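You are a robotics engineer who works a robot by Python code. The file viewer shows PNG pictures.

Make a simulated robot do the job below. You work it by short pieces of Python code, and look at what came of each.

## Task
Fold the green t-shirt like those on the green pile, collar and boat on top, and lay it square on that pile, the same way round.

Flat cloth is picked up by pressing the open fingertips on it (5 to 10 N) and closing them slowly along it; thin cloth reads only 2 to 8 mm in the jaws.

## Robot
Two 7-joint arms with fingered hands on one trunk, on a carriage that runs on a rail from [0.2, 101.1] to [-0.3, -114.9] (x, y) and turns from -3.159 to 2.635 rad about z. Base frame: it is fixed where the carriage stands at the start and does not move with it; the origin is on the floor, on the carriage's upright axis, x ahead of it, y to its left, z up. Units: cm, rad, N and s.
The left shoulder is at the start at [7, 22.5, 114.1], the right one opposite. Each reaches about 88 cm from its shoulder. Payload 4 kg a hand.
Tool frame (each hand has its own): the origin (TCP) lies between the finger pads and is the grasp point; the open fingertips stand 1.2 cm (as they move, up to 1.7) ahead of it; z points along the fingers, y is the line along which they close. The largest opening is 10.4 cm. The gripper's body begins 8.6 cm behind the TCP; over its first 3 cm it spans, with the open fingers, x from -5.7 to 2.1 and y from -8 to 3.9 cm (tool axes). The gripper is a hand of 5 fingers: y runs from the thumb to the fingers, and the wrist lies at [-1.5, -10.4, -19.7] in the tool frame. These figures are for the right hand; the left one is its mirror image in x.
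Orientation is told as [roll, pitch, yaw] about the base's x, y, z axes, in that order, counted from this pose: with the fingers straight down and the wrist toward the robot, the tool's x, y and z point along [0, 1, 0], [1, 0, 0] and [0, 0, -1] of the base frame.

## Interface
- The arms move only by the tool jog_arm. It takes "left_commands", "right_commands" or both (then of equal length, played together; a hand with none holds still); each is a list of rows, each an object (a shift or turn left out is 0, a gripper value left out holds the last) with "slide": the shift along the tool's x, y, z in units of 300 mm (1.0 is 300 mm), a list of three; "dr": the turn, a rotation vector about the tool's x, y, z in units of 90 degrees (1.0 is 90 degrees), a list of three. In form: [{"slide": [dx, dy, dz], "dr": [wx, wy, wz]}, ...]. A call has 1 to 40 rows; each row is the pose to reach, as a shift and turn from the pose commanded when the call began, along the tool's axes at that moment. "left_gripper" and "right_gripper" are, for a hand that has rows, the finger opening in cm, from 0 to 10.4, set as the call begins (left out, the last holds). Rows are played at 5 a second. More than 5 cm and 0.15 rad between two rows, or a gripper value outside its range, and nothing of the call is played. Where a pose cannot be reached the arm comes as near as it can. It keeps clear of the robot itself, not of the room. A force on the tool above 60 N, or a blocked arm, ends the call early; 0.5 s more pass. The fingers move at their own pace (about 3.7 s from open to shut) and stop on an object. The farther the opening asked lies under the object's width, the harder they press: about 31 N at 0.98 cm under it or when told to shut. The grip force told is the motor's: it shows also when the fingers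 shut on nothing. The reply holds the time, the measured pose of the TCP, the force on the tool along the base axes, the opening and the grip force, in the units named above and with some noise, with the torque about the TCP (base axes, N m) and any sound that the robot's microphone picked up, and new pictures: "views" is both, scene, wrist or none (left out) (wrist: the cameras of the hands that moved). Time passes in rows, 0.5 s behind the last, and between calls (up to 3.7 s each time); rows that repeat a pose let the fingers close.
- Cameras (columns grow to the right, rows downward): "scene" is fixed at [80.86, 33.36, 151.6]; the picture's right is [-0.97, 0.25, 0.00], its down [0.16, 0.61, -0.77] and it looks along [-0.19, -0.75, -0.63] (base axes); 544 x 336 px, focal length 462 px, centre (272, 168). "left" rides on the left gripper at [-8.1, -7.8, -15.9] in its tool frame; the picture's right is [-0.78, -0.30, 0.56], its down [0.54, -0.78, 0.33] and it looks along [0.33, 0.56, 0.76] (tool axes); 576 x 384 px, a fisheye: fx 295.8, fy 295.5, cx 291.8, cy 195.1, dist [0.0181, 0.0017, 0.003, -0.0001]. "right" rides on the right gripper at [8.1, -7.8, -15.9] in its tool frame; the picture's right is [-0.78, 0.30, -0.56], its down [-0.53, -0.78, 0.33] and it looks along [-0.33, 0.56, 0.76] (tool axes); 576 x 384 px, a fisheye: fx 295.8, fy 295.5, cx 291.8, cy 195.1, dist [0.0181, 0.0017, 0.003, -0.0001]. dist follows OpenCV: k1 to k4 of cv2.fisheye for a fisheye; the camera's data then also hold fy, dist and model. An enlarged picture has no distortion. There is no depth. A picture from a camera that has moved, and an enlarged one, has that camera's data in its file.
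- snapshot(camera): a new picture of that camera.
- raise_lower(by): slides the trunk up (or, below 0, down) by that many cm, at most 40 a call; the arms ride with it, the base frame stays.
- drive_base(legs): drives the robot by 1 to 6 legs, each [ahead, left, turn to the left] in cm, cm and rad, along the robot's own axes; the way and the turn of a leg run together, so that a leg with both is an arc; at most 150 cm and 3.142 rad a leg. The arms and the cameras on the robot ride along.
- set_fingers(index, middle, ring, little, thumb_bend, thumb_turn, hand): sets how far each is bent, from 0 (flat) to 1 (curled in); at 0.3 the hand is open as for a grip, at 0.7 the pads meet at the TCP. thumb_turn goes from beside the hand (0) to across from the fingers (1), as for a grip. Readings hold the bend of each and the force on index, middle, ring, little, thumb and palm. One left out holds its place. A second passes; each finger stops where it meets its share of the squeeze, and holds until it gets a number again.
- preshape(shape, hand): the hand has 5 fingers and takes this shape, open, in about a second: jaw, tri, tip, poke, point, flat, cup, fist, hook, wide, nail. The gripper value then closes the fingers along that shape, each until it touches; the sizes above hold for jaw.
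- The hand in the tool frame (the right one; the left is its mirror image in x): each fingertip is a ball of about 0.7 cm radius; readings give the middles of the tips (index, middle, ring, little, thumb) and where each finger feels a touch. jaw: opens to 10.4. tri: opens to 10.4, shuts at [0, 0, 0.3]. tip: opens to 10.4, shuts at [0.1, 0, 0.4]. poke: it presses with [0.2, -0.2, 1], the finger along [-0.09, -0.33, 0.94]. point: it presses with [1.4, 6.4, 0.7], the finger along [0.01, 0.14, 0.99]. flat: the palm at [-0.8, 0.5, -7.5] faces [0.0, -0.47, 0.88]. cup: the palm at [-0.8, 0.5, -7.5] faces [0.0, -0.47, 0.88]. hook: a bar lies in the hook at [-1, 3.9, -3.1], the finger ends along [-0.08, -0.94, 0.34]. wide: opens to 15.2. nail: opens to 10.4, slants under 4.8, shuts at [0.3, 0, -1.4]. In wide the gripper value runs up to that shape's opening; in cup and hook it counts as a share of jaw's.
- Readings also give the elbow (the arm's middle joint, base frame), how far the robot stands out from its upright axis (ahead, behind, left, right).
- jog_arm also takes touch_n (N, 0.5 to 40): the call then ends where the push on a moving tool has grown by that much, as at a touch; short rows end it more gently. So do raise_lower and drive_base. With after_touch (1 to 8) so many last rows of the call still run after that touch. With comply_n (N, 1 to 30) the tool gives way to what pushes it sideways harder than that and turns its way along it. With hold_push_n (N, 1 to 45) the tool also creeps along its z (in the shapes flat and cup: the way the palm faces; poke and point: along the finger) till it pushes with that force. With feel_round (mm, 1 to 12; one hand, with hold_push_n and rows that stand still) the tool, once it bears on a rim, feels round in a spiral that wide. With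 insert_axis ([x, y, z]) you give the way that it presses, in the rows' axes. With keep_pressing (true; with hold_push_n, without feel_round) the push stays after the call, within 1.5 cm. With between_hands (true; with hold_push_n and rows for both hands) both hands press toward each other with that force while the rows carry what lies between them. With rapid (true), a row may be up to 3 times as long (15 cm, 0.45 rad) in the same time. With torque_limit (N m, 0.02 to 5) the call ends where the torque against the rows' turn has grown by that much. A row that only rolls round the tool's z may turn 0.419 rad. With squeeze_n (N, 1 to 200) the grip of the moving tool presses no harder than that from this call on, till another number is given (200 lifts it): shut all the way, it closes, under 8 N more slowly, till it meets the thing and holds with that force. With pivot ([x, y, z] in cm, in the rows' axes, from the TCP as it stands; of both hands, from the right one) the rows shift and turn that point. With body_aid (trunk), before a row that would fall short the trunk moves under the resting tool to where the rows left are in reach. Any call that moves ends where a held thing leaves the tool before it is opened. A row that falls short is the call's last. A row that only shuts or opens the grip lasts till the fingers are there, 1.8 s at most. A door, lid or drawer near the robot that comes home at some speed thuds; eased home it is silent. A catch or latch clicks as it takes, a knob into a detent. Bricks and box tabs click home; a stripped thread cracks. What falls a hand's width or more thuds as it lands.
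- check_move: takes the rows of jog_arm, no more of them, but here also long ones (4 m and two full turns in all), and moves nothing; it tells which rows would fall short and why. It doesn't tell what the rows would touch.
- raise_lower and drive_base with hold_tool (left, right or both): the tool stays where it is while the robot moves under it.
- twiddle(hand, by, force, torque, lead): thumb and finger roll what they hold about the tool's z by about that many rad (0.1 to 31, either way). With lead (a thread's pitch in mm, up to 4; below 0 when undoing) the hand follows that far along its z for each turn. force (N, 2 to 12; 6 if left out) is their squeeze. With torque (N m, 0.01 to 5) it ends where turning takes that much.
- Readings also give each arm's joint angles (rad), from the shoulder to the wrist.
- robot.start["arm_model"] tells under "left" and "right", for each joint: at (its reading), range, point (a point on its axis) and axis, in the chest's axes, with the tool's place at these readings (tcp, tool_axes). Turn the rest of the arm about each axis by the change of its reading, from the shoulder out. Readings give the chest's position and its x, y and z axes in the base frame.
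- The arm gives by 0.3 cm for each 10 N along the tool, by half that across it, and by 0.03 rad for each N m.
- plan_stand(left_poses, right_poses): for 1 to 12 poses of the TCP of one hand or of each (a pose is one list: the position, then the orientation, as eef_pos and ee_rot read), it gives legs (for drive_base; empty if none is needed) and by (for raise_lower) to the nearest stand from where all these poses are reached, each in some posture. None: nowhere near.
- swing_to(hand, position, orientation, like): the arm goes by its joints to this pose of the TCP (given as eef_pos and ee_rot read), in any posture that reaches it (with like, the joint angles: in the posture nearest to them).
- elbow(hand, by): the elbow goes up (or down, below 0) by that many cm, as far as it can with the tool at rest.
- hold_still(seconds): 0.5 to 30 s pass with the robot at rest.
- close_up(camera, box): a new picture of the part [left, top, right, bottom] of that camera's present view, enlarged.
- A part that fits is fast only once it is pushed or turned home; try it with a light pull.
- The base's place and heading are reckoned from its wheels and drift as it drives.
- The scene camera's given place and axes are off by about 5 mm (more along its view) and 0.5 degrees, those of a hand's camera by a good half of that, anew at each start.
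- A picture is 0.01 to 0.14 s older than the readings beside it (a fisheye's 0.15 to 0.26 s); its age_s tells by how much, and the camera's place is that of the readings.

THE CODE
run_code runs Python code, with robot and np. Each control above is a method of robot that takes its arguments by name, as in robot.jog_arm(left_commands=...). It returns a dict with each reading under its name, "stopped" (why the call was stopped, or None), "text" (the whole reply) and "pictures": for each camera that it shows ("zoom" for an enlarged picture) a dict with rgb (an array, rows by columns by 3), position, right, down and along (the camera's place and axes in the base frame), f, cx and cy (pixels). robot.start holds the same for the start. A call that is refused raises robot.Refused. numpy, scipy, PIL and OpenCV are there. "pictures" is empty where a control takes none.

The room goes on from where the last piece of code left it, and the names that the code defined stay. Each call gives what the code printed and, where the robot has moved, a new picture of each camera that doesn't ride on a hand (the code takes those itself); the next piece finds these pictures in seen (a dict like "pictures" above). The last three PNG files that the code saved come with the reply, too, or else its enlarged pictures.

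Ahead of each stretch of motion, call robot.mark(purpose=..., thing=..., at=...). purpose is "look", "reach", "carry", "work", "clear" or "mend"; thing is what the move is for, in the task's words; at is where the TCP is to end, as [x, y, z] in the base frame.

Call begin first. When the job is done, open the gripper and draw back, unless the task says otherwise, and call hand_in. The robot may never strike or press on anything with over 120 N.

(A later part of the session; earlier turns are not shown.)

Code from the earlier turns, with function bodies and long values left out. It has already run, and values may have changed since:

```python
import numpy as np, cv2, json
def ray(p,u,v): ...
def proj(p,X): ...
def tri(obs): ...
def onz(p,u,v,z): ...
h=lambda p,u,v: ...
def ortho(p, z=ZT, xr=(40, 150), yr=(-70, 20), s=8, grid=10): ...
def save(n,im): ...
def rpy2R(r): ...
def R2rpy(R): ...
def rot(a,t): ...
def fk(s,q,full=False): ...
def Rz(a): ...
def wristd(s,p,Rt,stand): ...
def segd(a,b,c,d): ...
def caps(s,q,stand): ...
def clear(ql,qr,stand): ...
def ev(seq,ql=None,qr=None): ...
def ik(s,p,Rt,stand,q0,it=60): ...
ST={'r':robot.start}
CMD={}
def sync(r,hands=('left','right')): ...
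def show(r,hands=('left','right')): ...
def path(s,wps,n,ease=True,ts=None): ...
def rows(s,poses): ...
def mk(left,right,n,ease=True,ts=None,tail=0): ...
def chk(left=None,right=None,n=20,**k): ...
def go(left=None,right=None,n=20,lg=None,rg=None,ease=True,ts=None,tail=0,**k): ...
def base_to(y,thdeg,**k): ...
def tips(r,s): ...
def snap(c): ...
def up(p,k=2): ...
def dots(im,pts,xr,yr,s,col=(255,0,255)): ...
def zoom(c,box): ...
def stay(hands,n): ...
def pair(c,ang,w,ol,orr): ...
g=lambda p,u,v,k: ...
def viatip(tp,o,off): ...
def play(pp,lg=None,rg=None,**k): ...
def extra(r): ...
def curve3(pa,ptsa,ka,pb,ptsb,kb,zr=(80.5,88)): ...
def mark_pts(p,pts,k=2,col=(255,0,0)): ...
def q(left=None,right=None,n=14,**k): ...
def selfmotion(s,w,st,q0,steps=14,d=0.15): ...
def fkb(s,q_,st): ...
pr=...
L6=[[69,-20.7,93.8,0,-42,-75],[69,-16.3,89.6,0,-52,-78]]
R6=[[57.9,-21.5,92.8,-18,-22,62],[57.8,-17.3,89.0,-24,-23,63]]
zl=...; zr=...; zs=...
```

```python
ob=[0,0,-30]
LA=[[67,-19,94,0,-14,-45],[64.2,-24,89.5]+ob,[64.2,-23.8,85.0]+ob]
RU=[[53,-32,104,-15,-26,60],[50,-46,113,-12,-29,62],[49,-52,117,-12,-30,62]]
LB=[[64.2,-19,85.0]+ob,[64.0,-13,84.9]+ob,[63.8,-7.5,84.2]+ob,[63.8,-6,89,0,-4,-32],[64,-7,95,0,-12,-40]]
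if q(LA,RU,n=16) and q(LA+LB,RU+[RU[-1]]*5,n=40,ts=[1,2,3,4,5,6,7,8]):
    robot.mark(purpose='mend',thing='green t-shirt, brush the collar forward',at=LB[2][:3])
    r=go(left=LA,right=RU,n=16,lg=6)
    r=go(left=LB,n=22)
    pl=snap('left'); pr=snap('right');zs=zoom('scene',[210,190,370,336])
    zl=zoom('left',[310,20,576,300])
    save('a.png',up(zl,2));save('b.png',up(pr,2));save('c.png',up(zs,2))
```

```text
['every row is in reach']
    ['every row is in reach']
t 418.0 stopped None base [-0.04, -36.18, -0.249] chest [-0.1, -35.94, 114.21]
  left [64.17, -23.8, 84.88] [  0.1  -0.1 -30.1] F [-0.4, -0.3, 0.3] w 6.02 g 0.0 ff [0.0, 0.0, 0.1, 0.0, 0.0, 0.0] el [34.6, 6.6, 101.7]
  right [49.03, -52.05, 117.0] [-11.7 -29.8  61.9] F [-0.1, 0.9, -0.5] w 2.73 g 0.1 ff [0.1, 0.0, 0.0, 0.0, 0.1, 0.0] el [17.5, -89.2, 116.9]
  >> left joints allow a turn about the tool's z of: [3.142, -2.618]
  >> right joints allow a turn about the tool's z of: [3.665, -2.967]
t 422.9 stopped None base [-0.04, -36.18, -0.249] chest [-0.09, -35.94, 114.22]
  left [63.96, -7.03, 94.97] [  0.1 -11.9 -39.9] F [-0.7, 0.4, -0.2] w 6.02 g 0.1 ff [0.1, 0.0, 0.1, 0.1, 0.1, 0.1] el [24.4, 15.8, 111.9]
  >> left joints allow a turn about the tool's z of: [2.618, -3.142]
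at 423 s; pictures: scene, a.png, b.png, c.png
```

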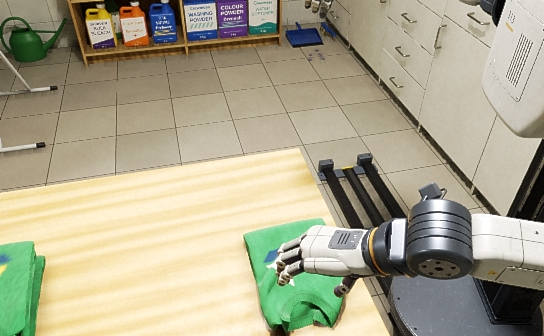

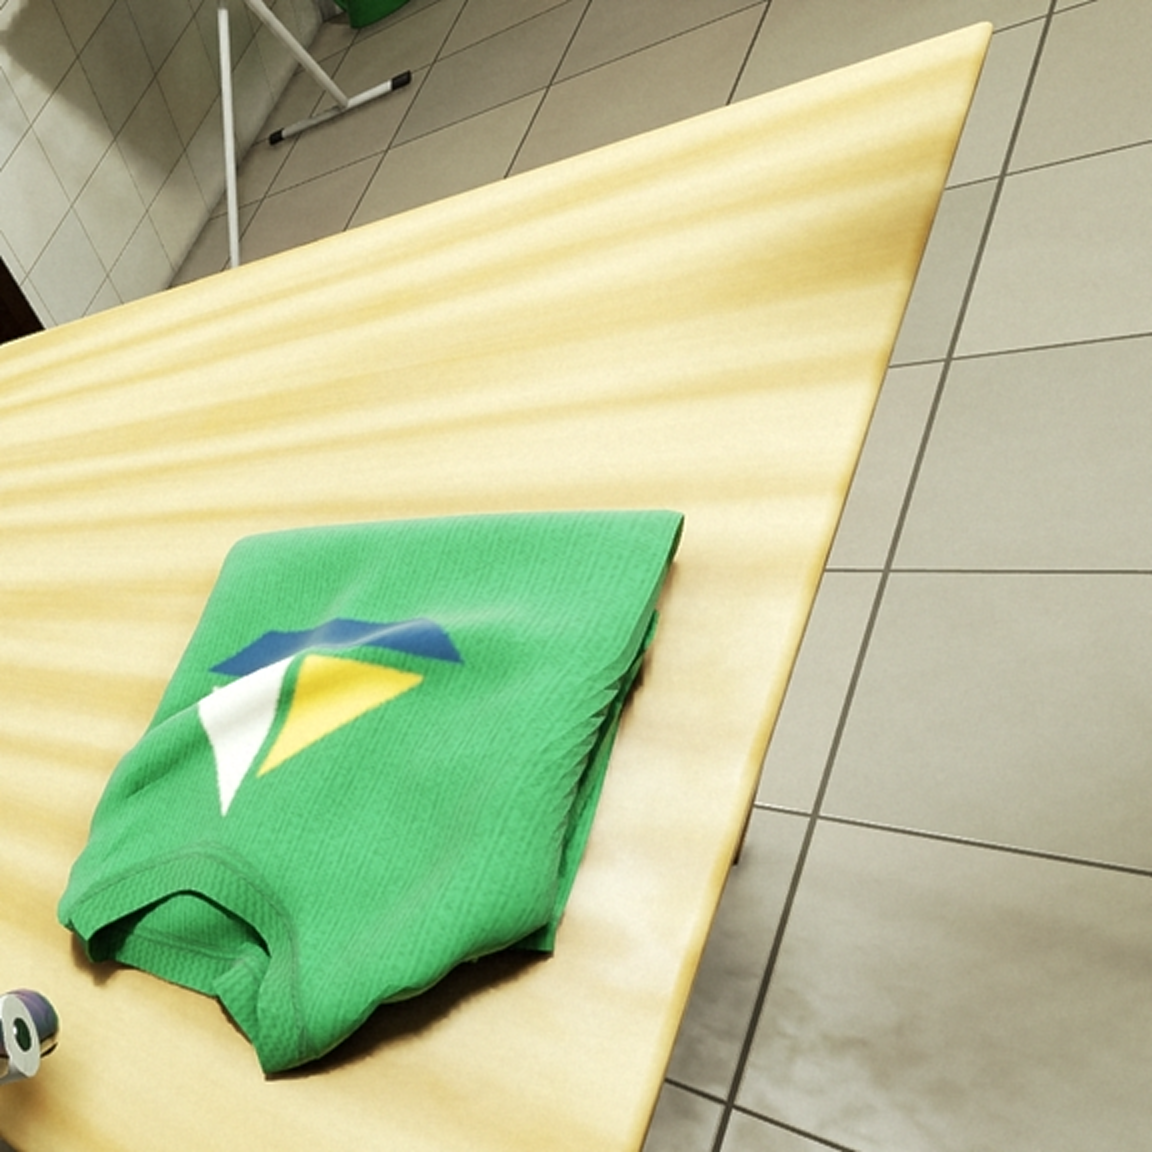

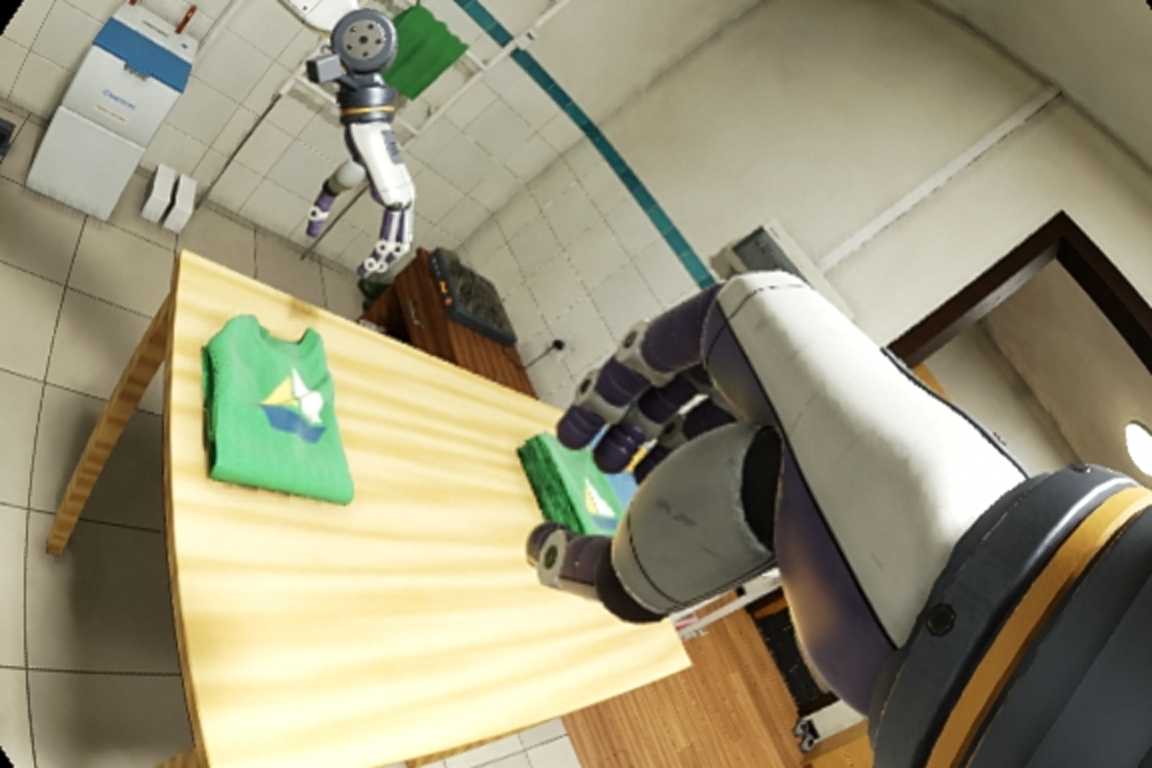

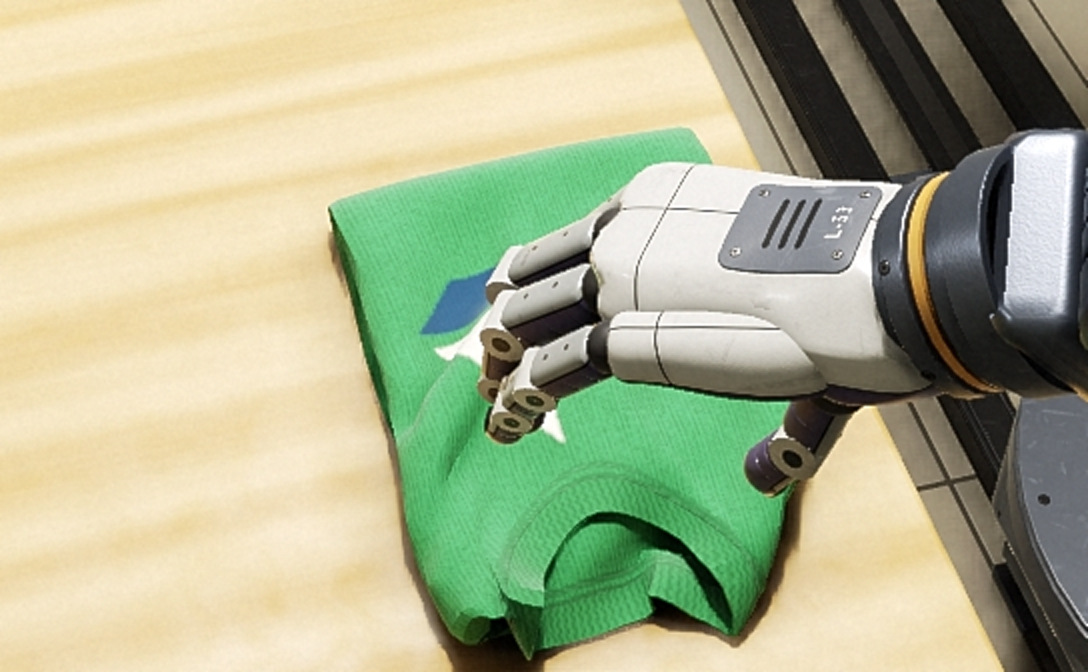

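```python
zr=zoom('right',[80,140,200,260])
save('b.png',up(zr,2))
save('c.png',np.hstack([ortho(zl,82.5,(50,76),(-34,-2),18,5),ortho(zr,82.5,(50,76),(-34,-2),18,5)]))
for n,a,b in [('near tip',(268,1073),(735,633)),('far tip',(92,960),(528,657)),('sail tip',(223,816),(563,441)),('near fold',(683,513),(690,128)),('far fold',(238,540),(330,205)),('collar front',(188,891),(605,512))]:
    print(n,tri([g(zl,*a,2),g(zs,*b,2)]))
print('hem near',onz(*g(zl,553,952,2),81))
zp=zoom('right',[250,205,330,280]);save('a.png',up(zp,2))
```

```text
near tip (array([60.37, -6.65, 80.48]), [0.16, 0.16])
far tip (array([68.25, -7.18, 81.34]), [0.22, 0.22])
sail tip (array([ 64.72, -14.61,  83.11]), [0.12, 0.12])
near fold (array([ 54.54, -28.98,  83.48]), [0.01, 0.01])
far fold (array([ 70.9 , -29.38,  82.42]), [0.01, 0.01])
collar front (array([ 64.29, -11.  ,  83.61]), [0.3, 0.3])
hem near [ 54.24 -14.1   81.  ]
at 423 s; pictures: b.png, c.png, a.png
```

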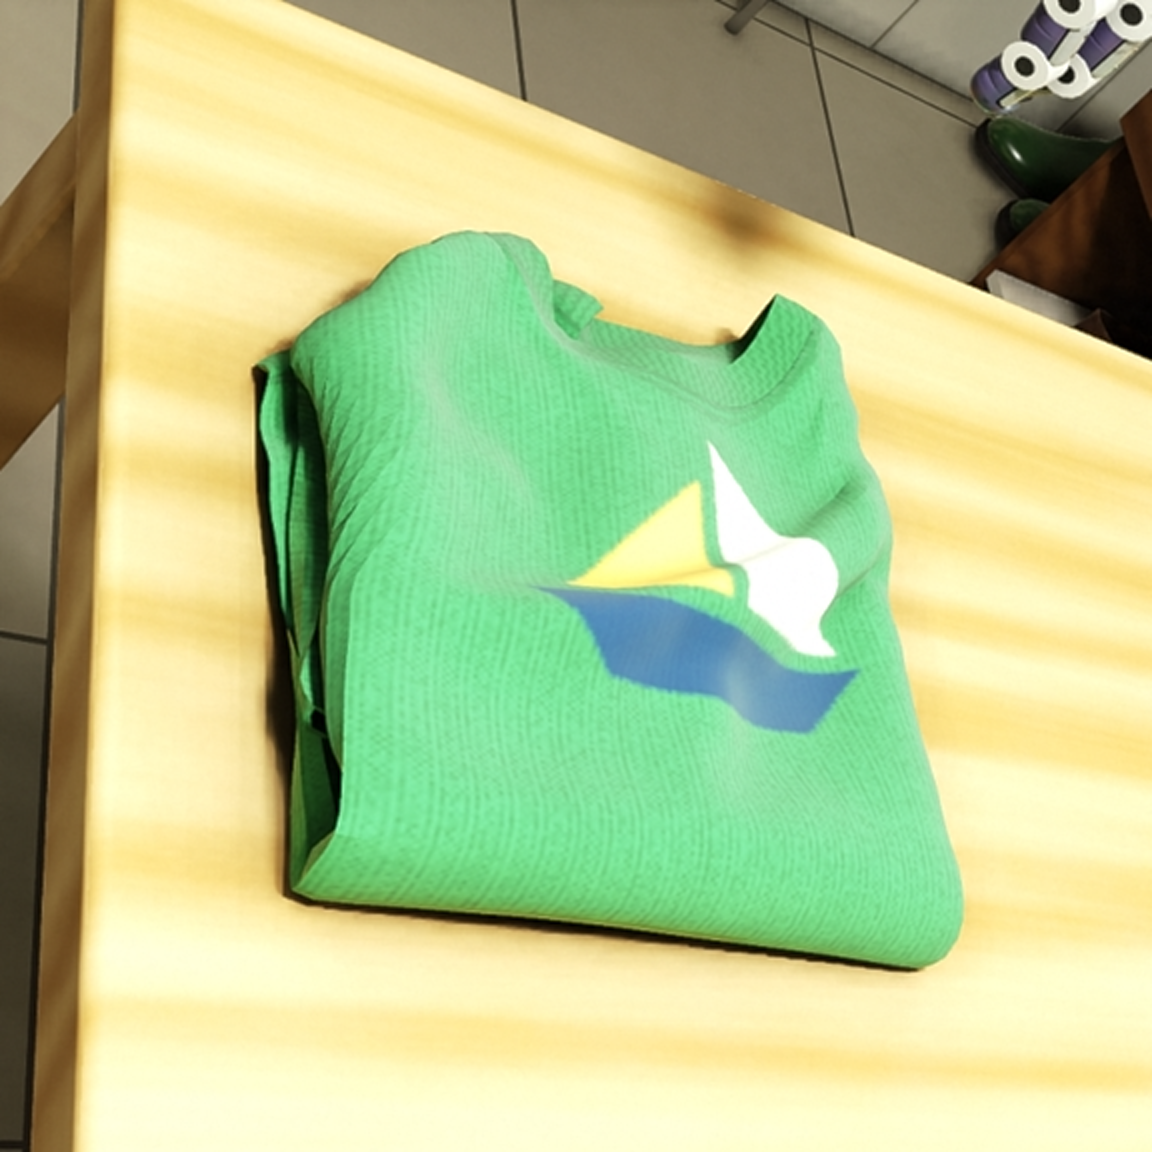

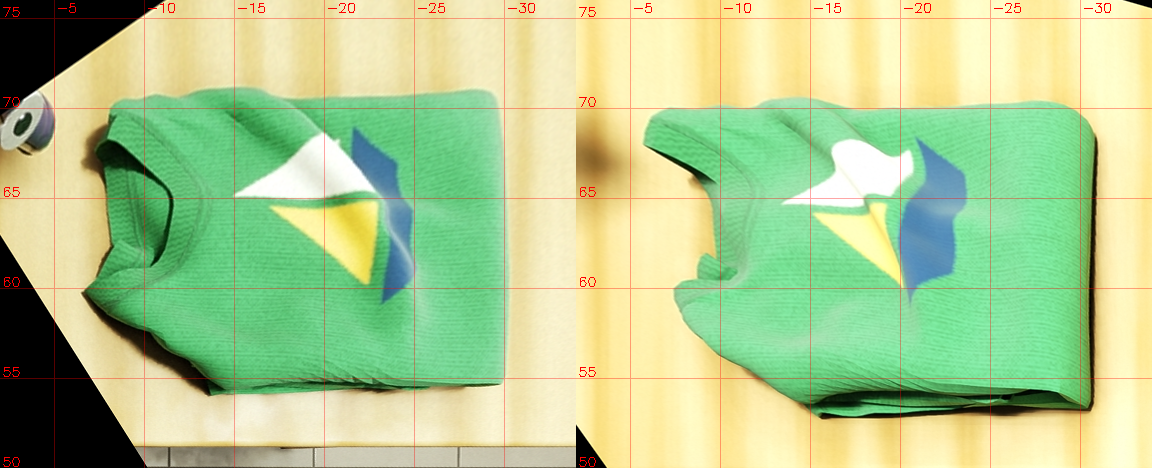

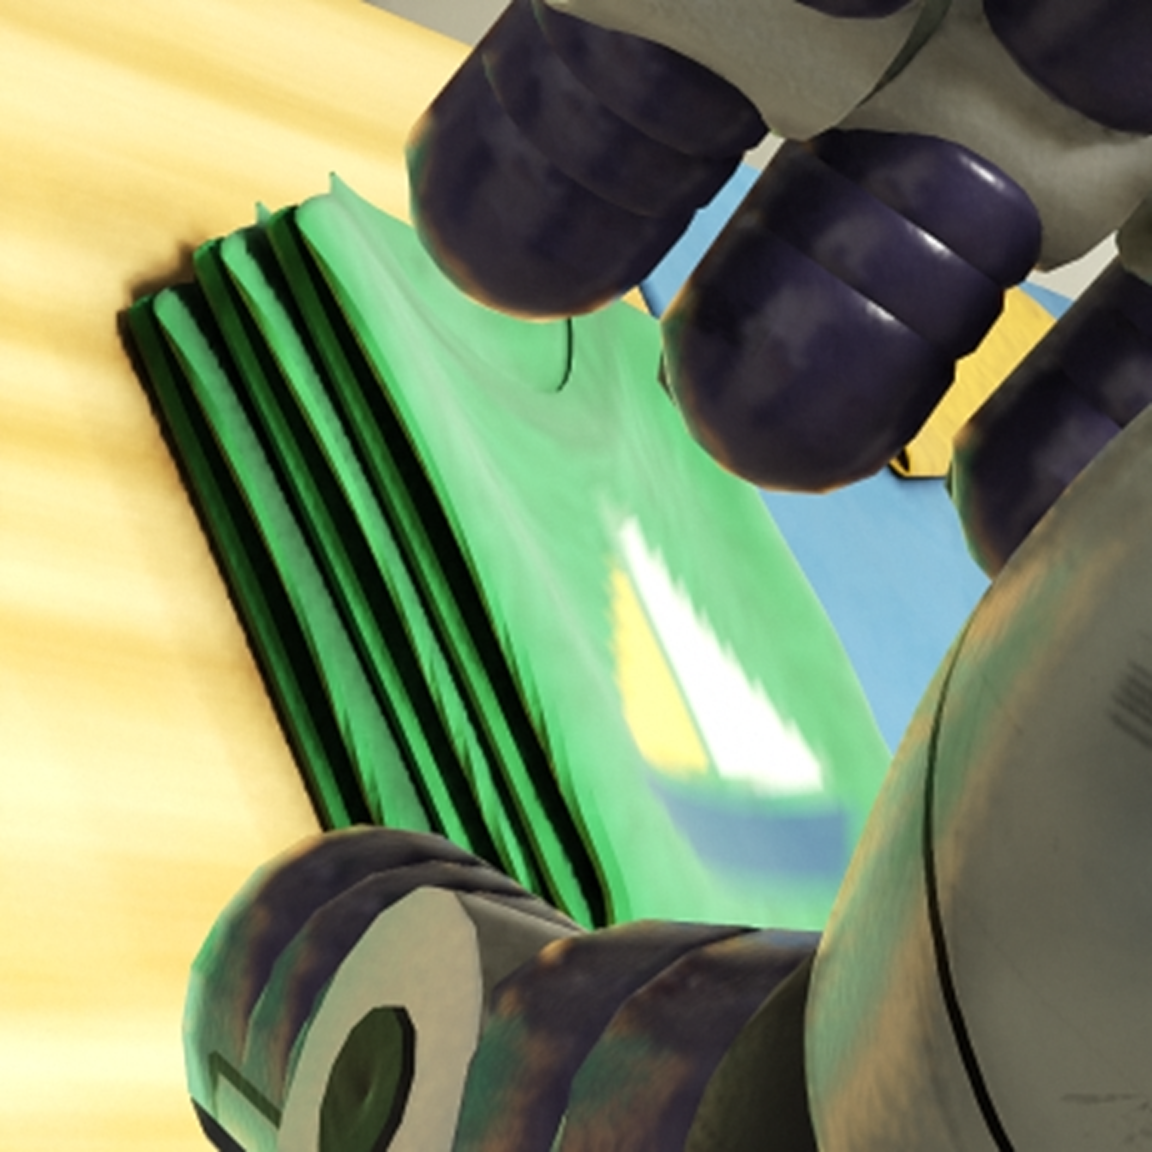

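```python
os_=[0,0,-15]
SA=[[62.6,-17,90,0,-4,-22],[62.3,-20,87]+os_,[62.3,-20,82.5]+os_]
SB=[[58.8,-2.9,82.2]+os_]
oc=[0,-62,-12]
SC=[[58.6,-2.5,88,0,-6,-15],[52,4,92,0,-35,-14],[47,6,86,0,-58,-12],[48,5.2,81]+oc,[61,2.2,81]+oc]
q(SA+SB+SC,None,n=40)
print(ST['r']['left_joint angles'])
```

```text
['every row is in reach']
[0.686, 1.482, -0.686, 1.73, 1.754, -0.759, -0.339]
at 423 s; pictures: scene
```

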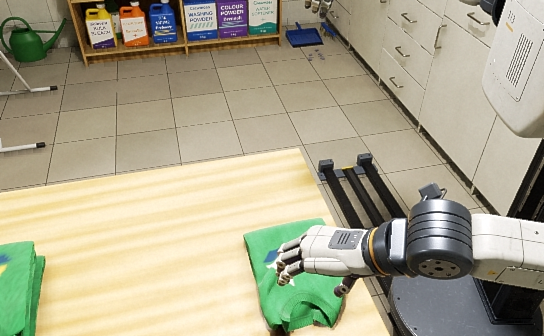

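```python
ps=snap('scene'); save('a.png',up(ps,2))
pr=snap('right'); save('b.png',up(pr,2))
pl=snap('left'); save('c.png',up(pl,2))
print(CMD)
print(SA,SB,SC)
print(ST['r']['text'])
```

```text
{'left': (array([64., -7., 95.]), array([[ 6.42787610e-01,  7.49304534e-01,  1.59269595e-01],
       [ 7.66044443e-01, -6.28741158e-01, -1.33643059e-01],
       [-2.77555756e-17,  2.07911691e-01, -9.78147601e-01]])), 'right': (array([ 49., -52., 117.]), array([[-0.81484876,  0.4065743 ,  0.41318137],
       [ 0.55100005,  0.76465505,  0.33421791],
       [-0.18005681,  0.5       , -0.84710067]]))}
[[62.6, -17, 90, 0, -4, -22], [62.3, -20, 87, 0, 0, -15], [62.3, -20, 82.5, 0, 0, -15]] [[58.8, -2.9, 82.2, 0, 0, -15]] [[58.6, -2.5, 88, 0, -6, -15], [52, 4, 92, 0, -35, -14], [47, 6, 86, 0, -58, -12], [48, 5.2, 81, 0, -62, -12], [61, 2.2, 81, 0, -62, -12]]
clock: 422.9
left_eef_pos: [63.96, -7.03, 94.97]
left_ee_rot: [0.002, -0.208, -0.696]
left_contact_force: [-0.7, 0.4, -0.2]
left_wrist_torque: [-0.08, -0.08, 0.0]
left_grip_width: 6.02
left_grasp_force: 0.1
left_shape: jaw
left_bend: [0.47, 0.47, 0.47, 0.47, 0.47, 1.0]
left_finger forces: [0.1, 0.0, 0.1, 0.1, 0.1, 0.1]
left_fingertips: [[-0.59, 3.69, 0.43], [1.04, 3.69, 0.45], [2.77, 3.79, -0.01], [4.32, 3.88, -1.27], [0.02, -3.79, 0.39]]
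left_joint angles: [0.686, 1.482, -0.686, 1.73, 1.754, -0.759, -0.339]
left_elbow: [24.4, 15.8, 111.9]
right_eef_pos: [49.05, -52.05, 116.99]
right_ee_rot: [-0.204, -0.52, 1.08]
right_contact_force: [0.0, 0.8, -0.4]
right_wrist_torque: [-0.02, -0.04, -0.08]
right_grip_width: 2.73
right_grasp_force: 0.0
right_shape: jaw
right_bend: [0.6, 0.6, 0.6, 0.6, 0.59, 1.0]
right_finger forces: [0.0, 0.1, 0.1, 0.0, 0.0, 0.1]
right_fingertips: [[0.62, 2.06, 0.35], [-1.06, 2.01, 0.38], [-2.67, 2.02, 0.01], [-4.22, 2.17, -1.24], [0.04, -2.03, 0.33]]
right_joint angles: [1.658, 0.866, -1.216, 1.95, 1.819, -0.756, -0.22]
right_elbow: [17.5, -89.2, 116.9]
left joints allow a turn about the tool's z of: [2.618, -3.142]
trunk travel left (down, up): [-63.6, 30.4]
robot x, y, heading: [-0.04, -36.18, -0.249]
stands out: [61.0, 51.0, 157.0, 101.0]
chest position: [-0.09, -35.94, 114.22]
chest axes: [[0.9688, -0.248, -0.0001], [0.248, 0.9688, -0.0001], [0.0001, 0.0, 1.0]]
at 423 s; pictures: a.png, b.png, c.png
```

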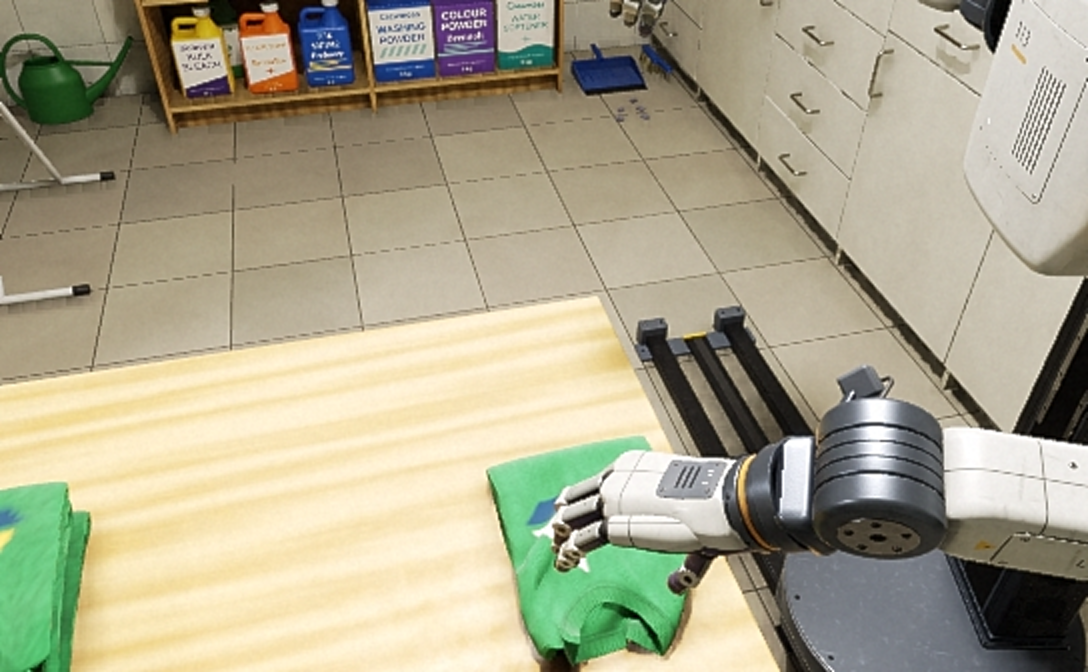

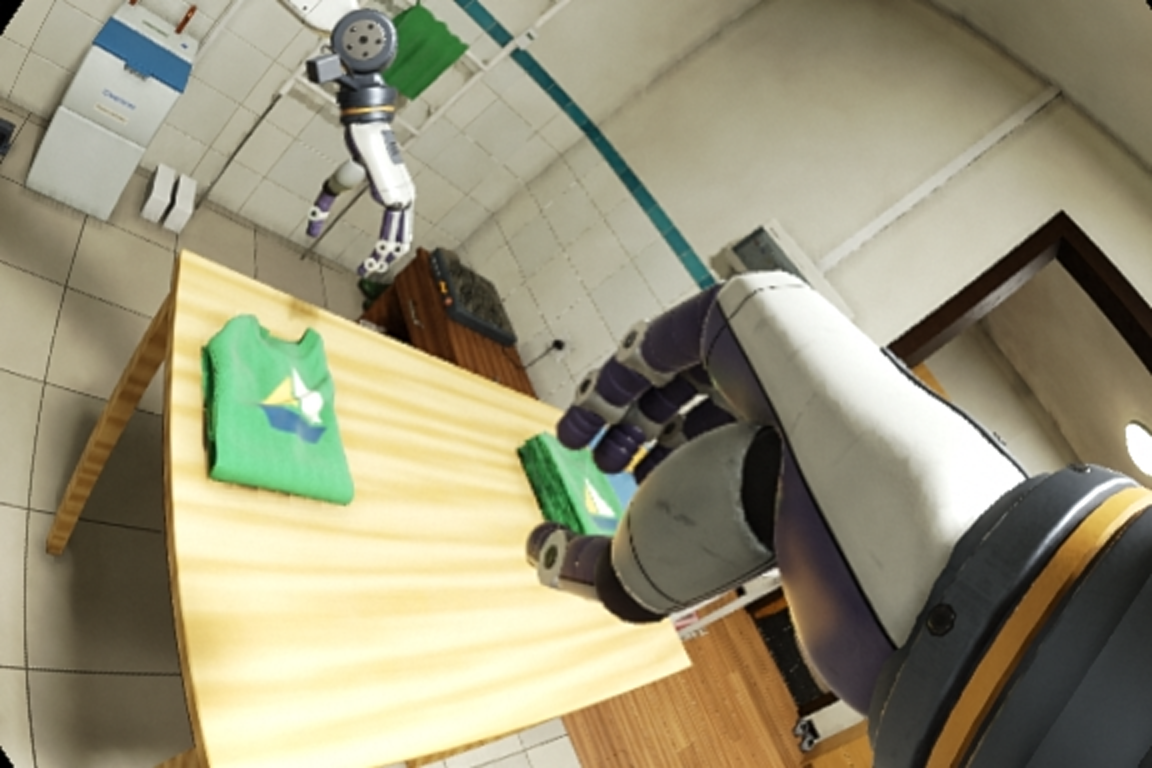

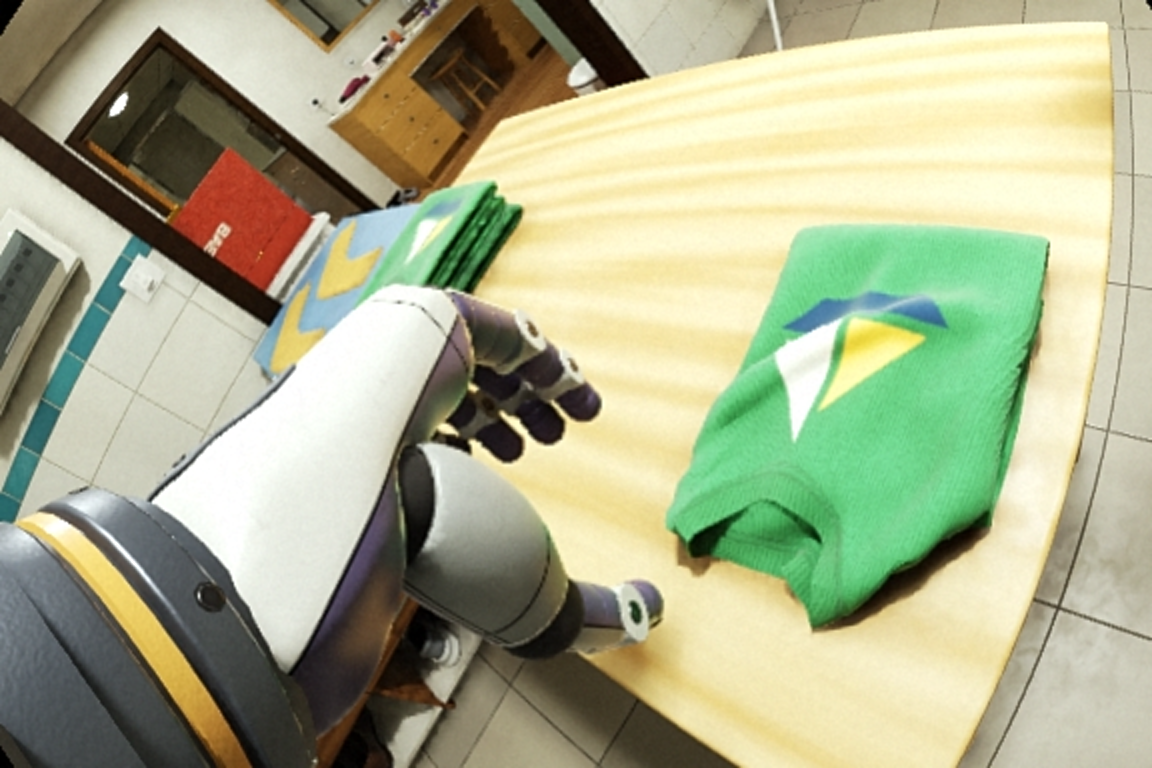

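```python
save('a.png',ortho(pl,83,(45,80),(-38,8),20,5))
save('b.png',ortho(pr,83,(45,80),(-38,8),20,5))
RA=[[55,-42,100,-4,-30,62]]
RB=[[57.5,-20,89,0,-32,62],[58.6,-11,86.5,0,-32,62],[58.6,-10.7,82.5,0,-32,62]]
print(q(SA+SB+SC,None,n=40))
print(q(None,RA+RB,n=20))
print(q(SA+SB,RA+RB,n=30))
import types
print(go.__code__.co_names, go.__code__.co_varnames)
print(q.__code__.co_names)
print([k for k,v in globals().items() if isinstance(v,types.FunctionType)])
```

```text
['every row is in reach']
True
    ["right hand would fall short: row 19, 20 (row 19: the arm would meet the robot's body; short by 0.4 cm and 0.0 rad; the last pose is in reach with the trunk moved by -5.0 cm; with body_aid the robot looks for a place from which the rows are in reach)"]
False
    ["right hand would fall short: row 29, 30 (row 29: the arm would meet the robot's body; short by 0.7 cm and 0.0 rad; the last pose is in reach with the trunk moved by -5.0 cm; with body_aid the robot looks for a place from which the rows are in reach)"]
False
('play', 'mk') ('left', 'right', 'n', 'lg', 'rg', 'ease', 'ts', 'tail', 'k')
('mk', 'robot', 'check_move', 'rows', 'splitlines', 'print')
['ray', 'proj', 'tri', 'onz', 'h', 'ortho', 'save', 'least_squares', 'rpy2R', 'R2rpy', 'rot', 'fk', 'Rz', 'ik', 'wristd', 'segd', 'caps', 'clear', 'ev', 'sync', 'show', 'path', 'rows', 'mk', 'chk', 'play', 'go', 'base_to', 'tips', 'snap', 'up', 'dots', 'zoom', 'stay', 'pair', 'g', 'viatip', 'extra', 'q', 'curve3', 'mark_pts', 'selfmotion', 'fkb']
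at 423 s; pictures: scene, a.png, b.png
```

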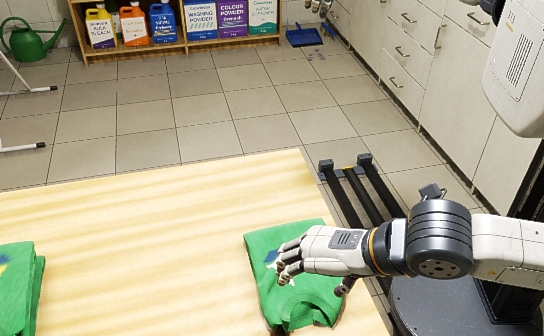

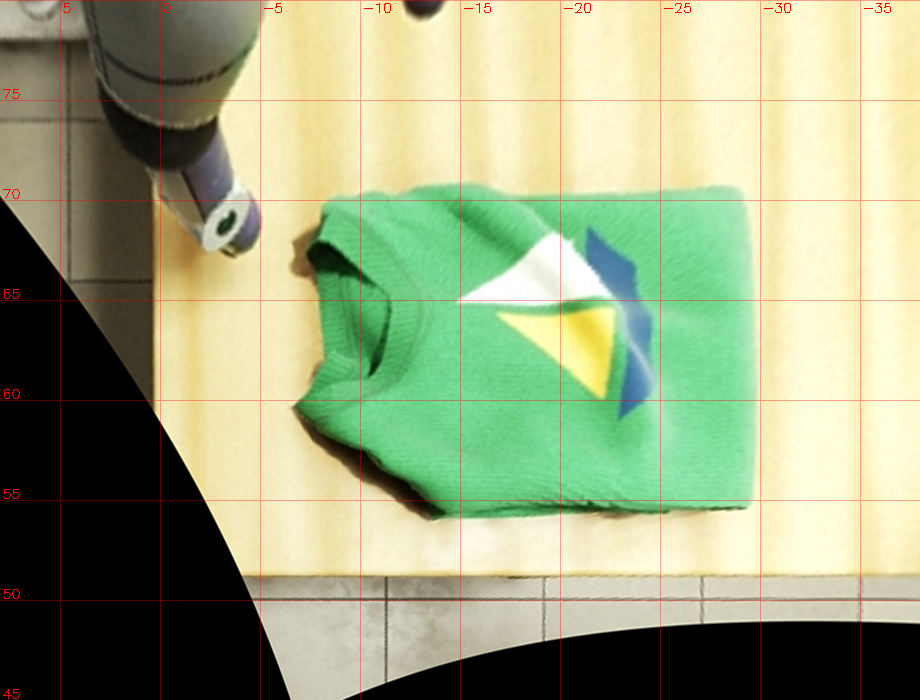

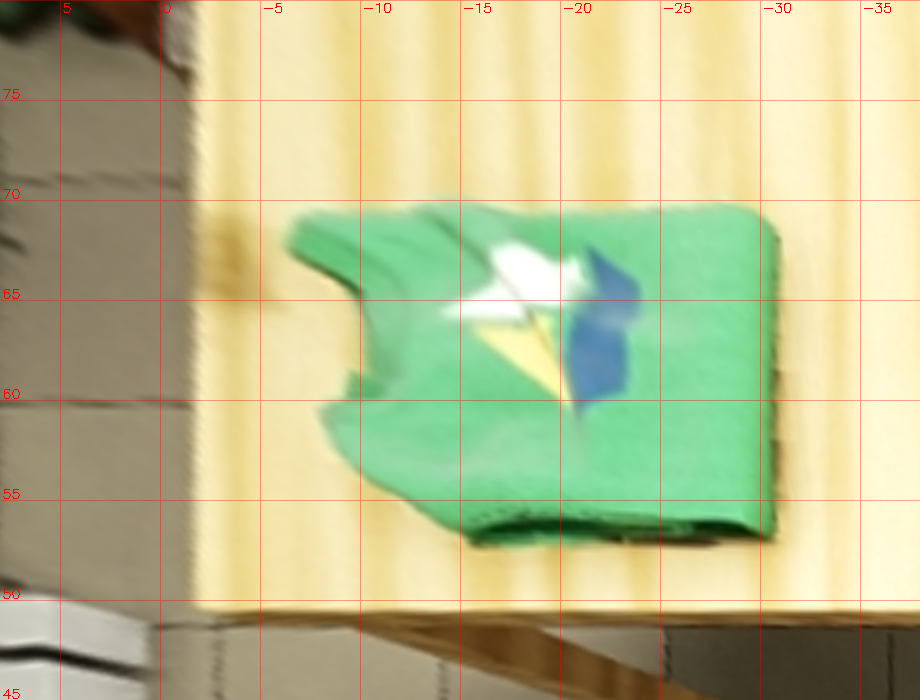

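```python
print(ST['r']['text'][:60])
for o in [(0,-20,55),(0,-25,45),(0,-15,45),(0,-32,45),(0,-20,35),(0,-40,50)]:
    RA=[[54,-42,101,-4,-28,58]]
    RB=[[57,-21,90,*o],[58.6,-11.2,86.5,*o],[58.6,-10.7,81.8,*o]]
    print(o,q(SA+SB,RA+RB,n=30))
```

```text
clock: 422.9
left_eef_pos: [63.96, -7.03, 94.97]
left_ee_rot
    ["right hand would fall short: row 27, 28, 29, 30 (row 27: the arm would meet the robot's body; short by 1.4 cm and 0.0 rad; no clear posture reaches the last pose from here; it does with the tool turned by [0.209, -0.157, 0.0] rad about the base axes; with body_aid the robot looks for a place from which the rows are in reach)"]
(0, -20, 55) False
    ["right hand would fall short: row 27, 28, 29, 30 (row 27: the arm would meet the robot's body; short by 0.9 cm and 0.0 rad; the last pose is in reach with the trunk moved by -10.0 cm; with body_aid the robot looks for a place from which the rows are in reach)"]
(0, -25, 45) False
    ["right hand would fall short: row 26, 27, 28, 29, 30 (row 26: the arm would meet the robot's body; short by 1.8 cm and 0.0 rad; no clear posture reaches the last pose from here; with body_aid the robot looks for a place from which the rows are in reach)"]
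(0, -15, 45) False
    ["right hand would fall short: row 28, 29, 30 (row 28: the arm would meet the robot's body; short by 1.0 cm and 0.0 rad; the last pose is in reach with the trunk moved by -5.0 cm; with body_aid the robot looks for a place from which the rows are in reach)"]
(0, -32, 45) False
    ["right hand would fall short: row 26, 27, 28, 29, 30 (row 26: the arm would meet the robot's body; short by 1.8 cm and 0.0 rad; no clear posture reaches the last pose from here; it does with the tool turned by [0.506, -0.105, 0.122] rad about the base axes; with body_aid the robot looks for a place from which the rows are in reach)"]
(0, -20, 35) False
    ['every row is in reach']
(0, -40, 50) True
at 423 s; pictures: scene
```

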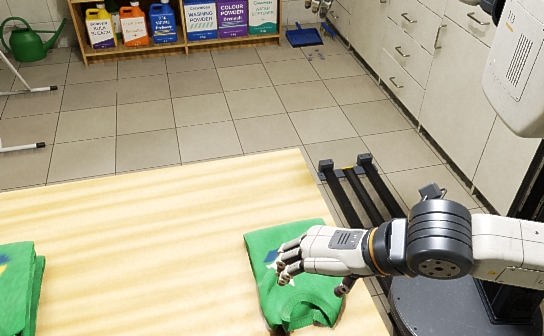

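```python
robot.mark(purpose='reach',thing='green t-shirt',at=[62.3,-20,82.5])
RA=[[53,-40,104,-4,-35,55]]
print(q(SA,RA,n=12))
r=go(left=SA,right=RA,n=12,lg=8)
print(r['stopped']); show(r)
robot.mark(purpose='work',thing='green t-shirt',at=[62.3,-20,81.8])
r=play(stay(['left'],4),hold_push_n=3)
print(r['stopped']); show(r); extra(r); print(CMD['left'][0])
save('a.png',up(snap('right'),2))
```

```text
['every row is in reach']
True
t 425.8 stopped None base [-0.04, -36.18, -0.249] chest [-0.12, -35.95, 113.99]
  left [62.24, -20.01, 82.48] [ -0.1   0.  -15. ] F [-0.7, 0.0, 1.0] w 8.08 g 0.1 ff [0.0, 0.0, 0.0, 0.0, 0.0, 0.1] el [32.2, 8.9, 101.8]
  right [52.97, -40.07, 104.0] [ -3.7 -34.8  54.8] F [0.4, 0.7, -0.5] w 2.73 g 0.0 ff [0.1, 0.0, 0.0, 0.1, 0.0, 0.0] el [25.0, -83.4, 110.0]
  >> left joints allow a turn about the tool's z of: [3.316, -2.269]
  >> right joints allow a turn about the tool's z of: [2.618, 0.0]
None
t 425.8 stopped None base [-0.04, -36.18, -0.249] chest [-0.12, -35.95, 113.99]
  left [62.24, -20.01, 82.48] [ -0.1   0.  -15. ] F [-0.7, 0.0, 1.0] w 8.08 g 0.1 ff [0.0, 0.0, 0.0, 0.0, 0.0, 0.1] el [32.2, 8.9, 101.8]
  right [52.97, -40.07, 104.0] [ -3.7 -34.8  54.8] F [0.4, 0.7, -0.5] w 2.73 g 0.0 ff [0.1, 0.0, 0.0, 0.1, 0.0, 0.0] el [25.0, -83.4, 110.0]
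t 427.0 stopped None base [-0.04, -36.18, -0.249] chest [-0.13, -35.95, 113.99]
  left [62.22, -20.0, 82.32] [  0.   0. -15.] F [-0.7, 0.1, 2.4] w 8.01 g 0.0 ff [0.0, 0.0, 0.1, 0.0, 0.0, 0.1] el [32.1, 8.9, 101.7]
  >> left_mean force: [-0.69, 0.0, 1.55]
  >> right_mean force: [0.29, 0.49, -0.72]
  >> left joints allow a turn about the tool's z of: [3.316, -2.269]
None
t 427.0 stopped None base [-0.04, -36.18, -0.249] chest [-0.13, -35.95, 113.99]
  left [62.22, -20.0, 82.32] [  0.   0. -15.] F [-0.7, 0.1, 2.4] w 8.01 g 0.0 ff [0.0, 0.0, 0.1, 0.0, 0.0, 0.1] el [32.1, 8.9, 101.7]
  right [53.0, -40.06, 104.02] [ -3.8 -34.8  54.8] F [0.4, 0.4, -0.6] w 2.73 g 0.0 ff [0.0, 0.0, 0.0, 0.1, 0.0, 0.0] el [25.0, -83.4, 110.0]
  >> left_mean force: [-0.69, 0.0, 1.55]
  >> right_mean force: [0.29, 0.49, -0.72]
  >> left joints allow a turn about the tool's z of: [3.316, -2.269]
[ 62.22 -20.    82.32]
at 427 s; pictures: scene, a.png
```

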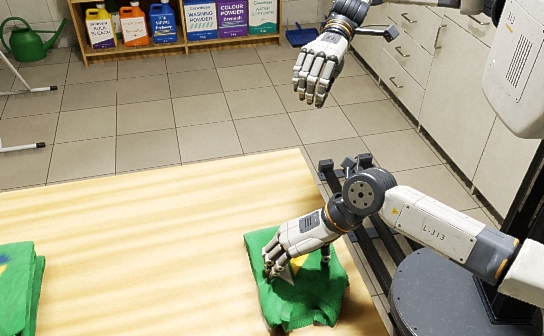

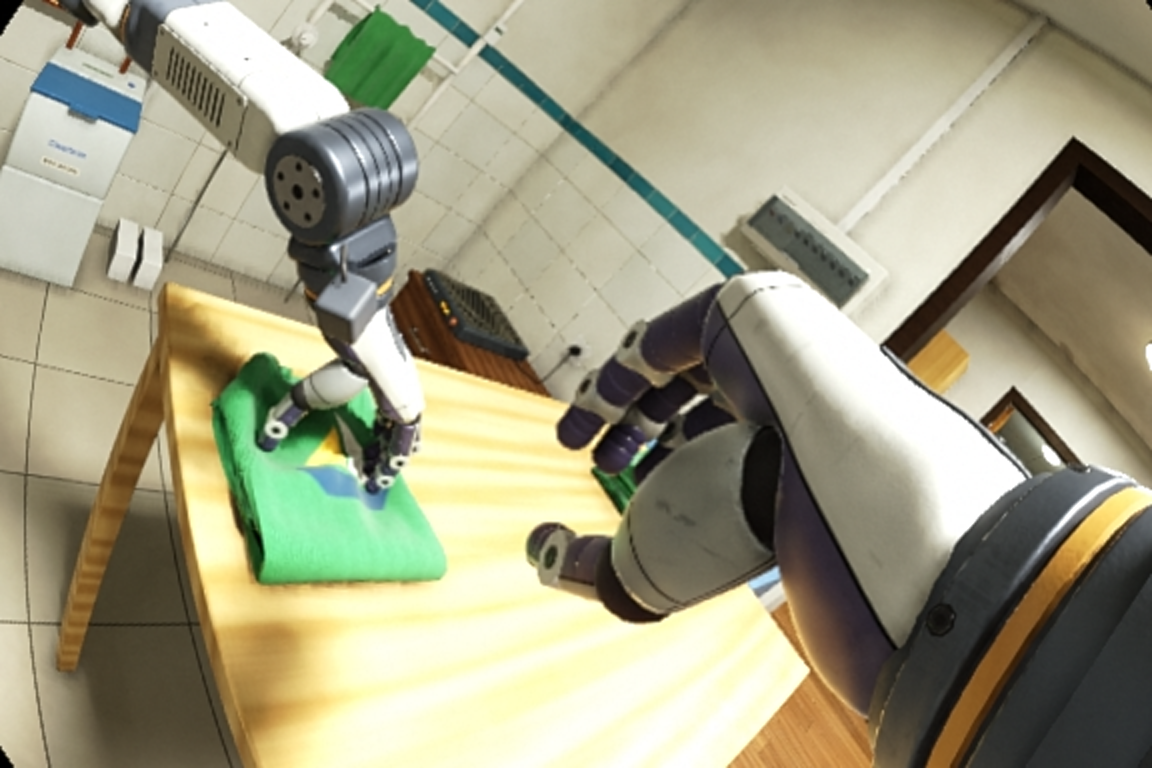

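```python
robot.mark(purpose='work',thing='green t-shirt',at=[58.8,-2.9,82.2])
SB=[[58.8,-2.9,82.3,0,0,-15]]
r=go(left=SB,n=14,hold_push_n=3)
print(CMD['left'][0])
pr=snap('right'); pl=snap('left')
save('a.png',up(pr,2)); save('b.png',up(pl,2)); save('c.png',ortho(pr,82.5,(42,78),(-25,18),20,5))
```

```text
t 430.8 stopped None base [-0.04, -36.18, -0.249] chest [-0.13, -35.98, 113.99]
  left [58.78, -3.0, 82.25] [ -0.1   0.  -15. ] F [-0.1, -1.3, 2.9] w 8.12 g 0.0 ff [0.0, 0.0, 0.0, 0.0, 0.0, 0.1] el [22.9, 16.4, 112.5]
  >> left joints allow a turn about the tool's z of: [3.142, -2.618]
[58.78 -3.   82.25]
at 431 s; pictures: scene, a.png, b.png, c.png
```

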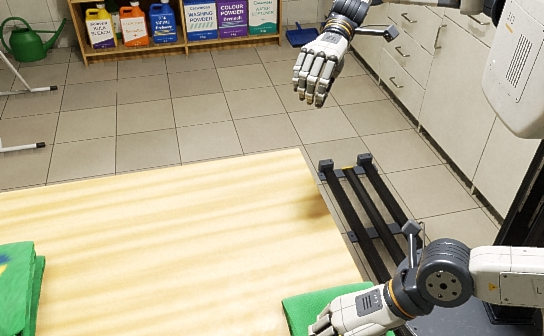

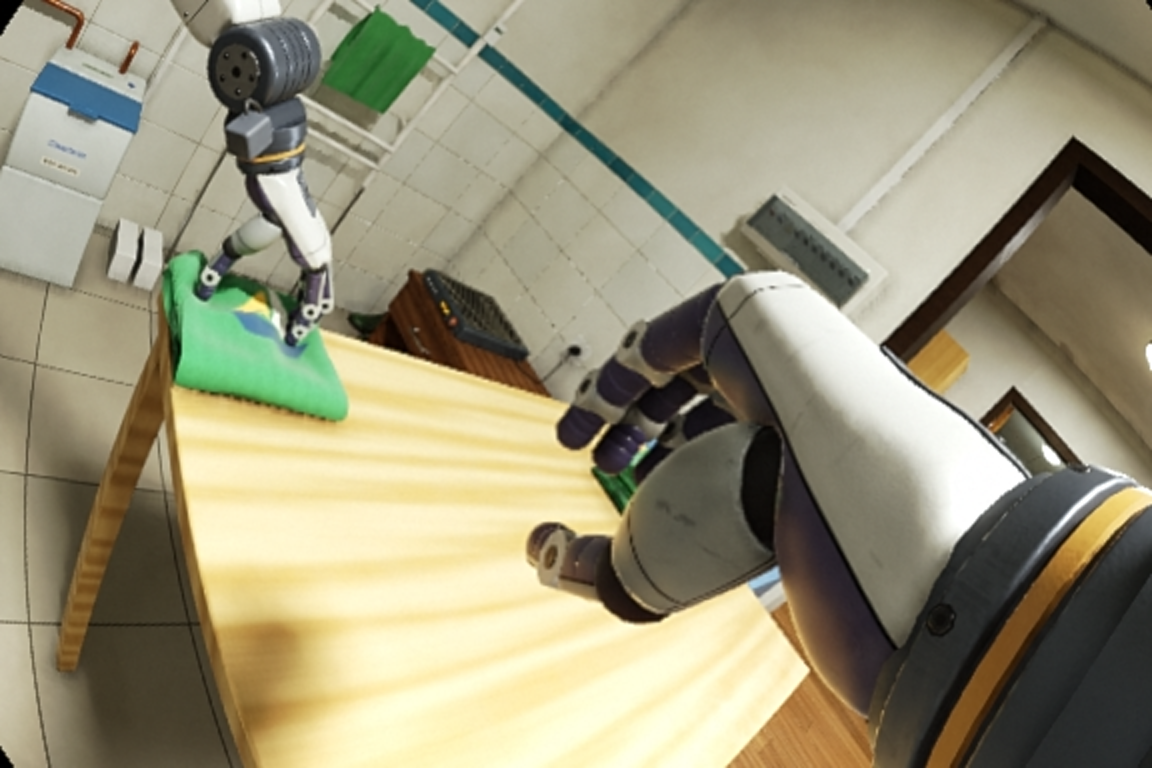

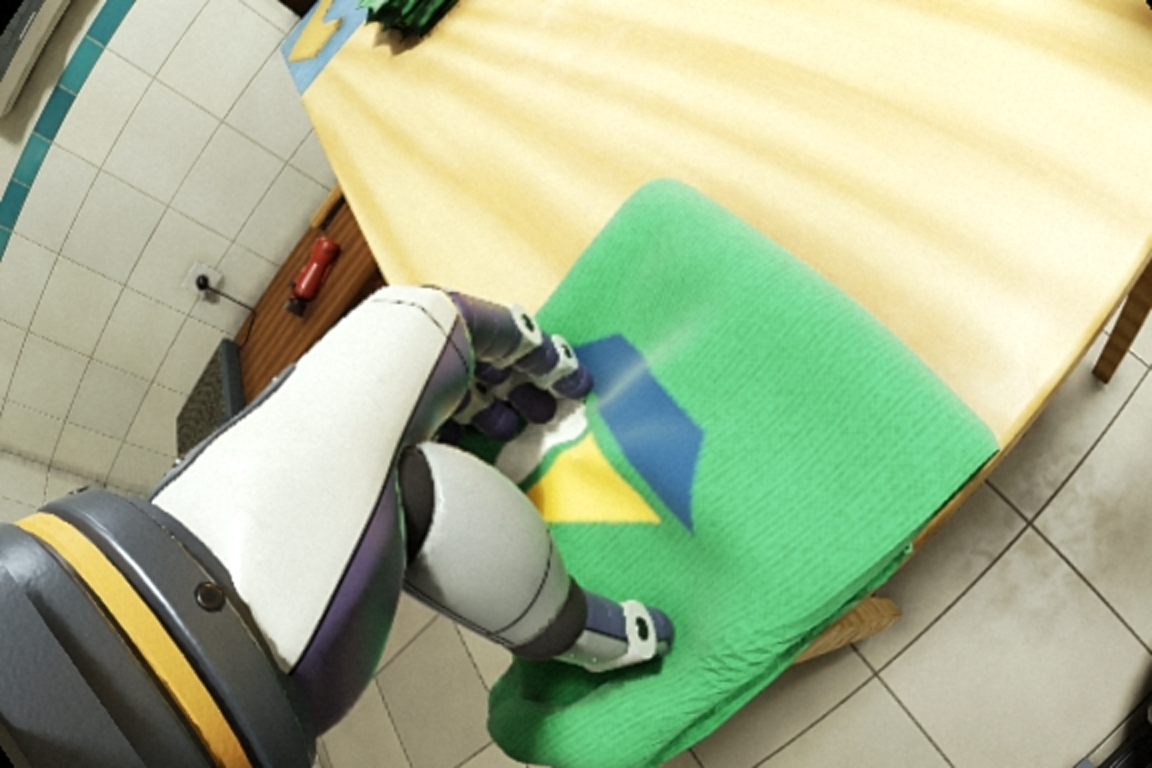

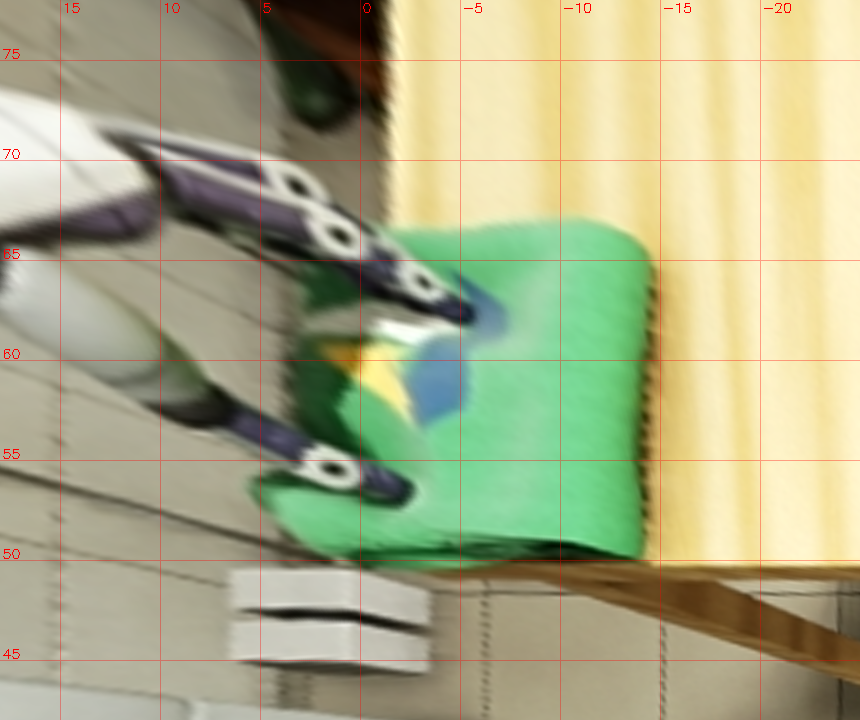

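```python
robot.mark(purpose='reach',thing='green t-shirt',at=[59.2,-9.6,83.7])
o=(0,-40,50)
RB=[[56.5,-22,93,0,-39,51],[58.8,-11,87.5,*o],[59.2,-9.6,84.0,*o]]
ok=q(None,RB,n=14)
if ok:
    r=go(right=RB,n=14)
    r=go(right=[[59.2,-9.6,83.0,*o]],n=3,touch_n=2)
    print(CMD['right'][0]); tips(r,'right')
    pr=snap('right'); pl=snap('left')
    save('a.png',up(pr,2)); save('b.png',up(pl,2))
```

```text
["right hand would fall short: row 13, 14 (row 13: the arm would meet the robot's body; short by 1.0 cm and 0.0 rad; the last pose is in reach with the trunk moved by -5.0 cm; with body_aid the robot looks for a place from which the rows are in reach)"]
at 432 s; pictures: scene
```

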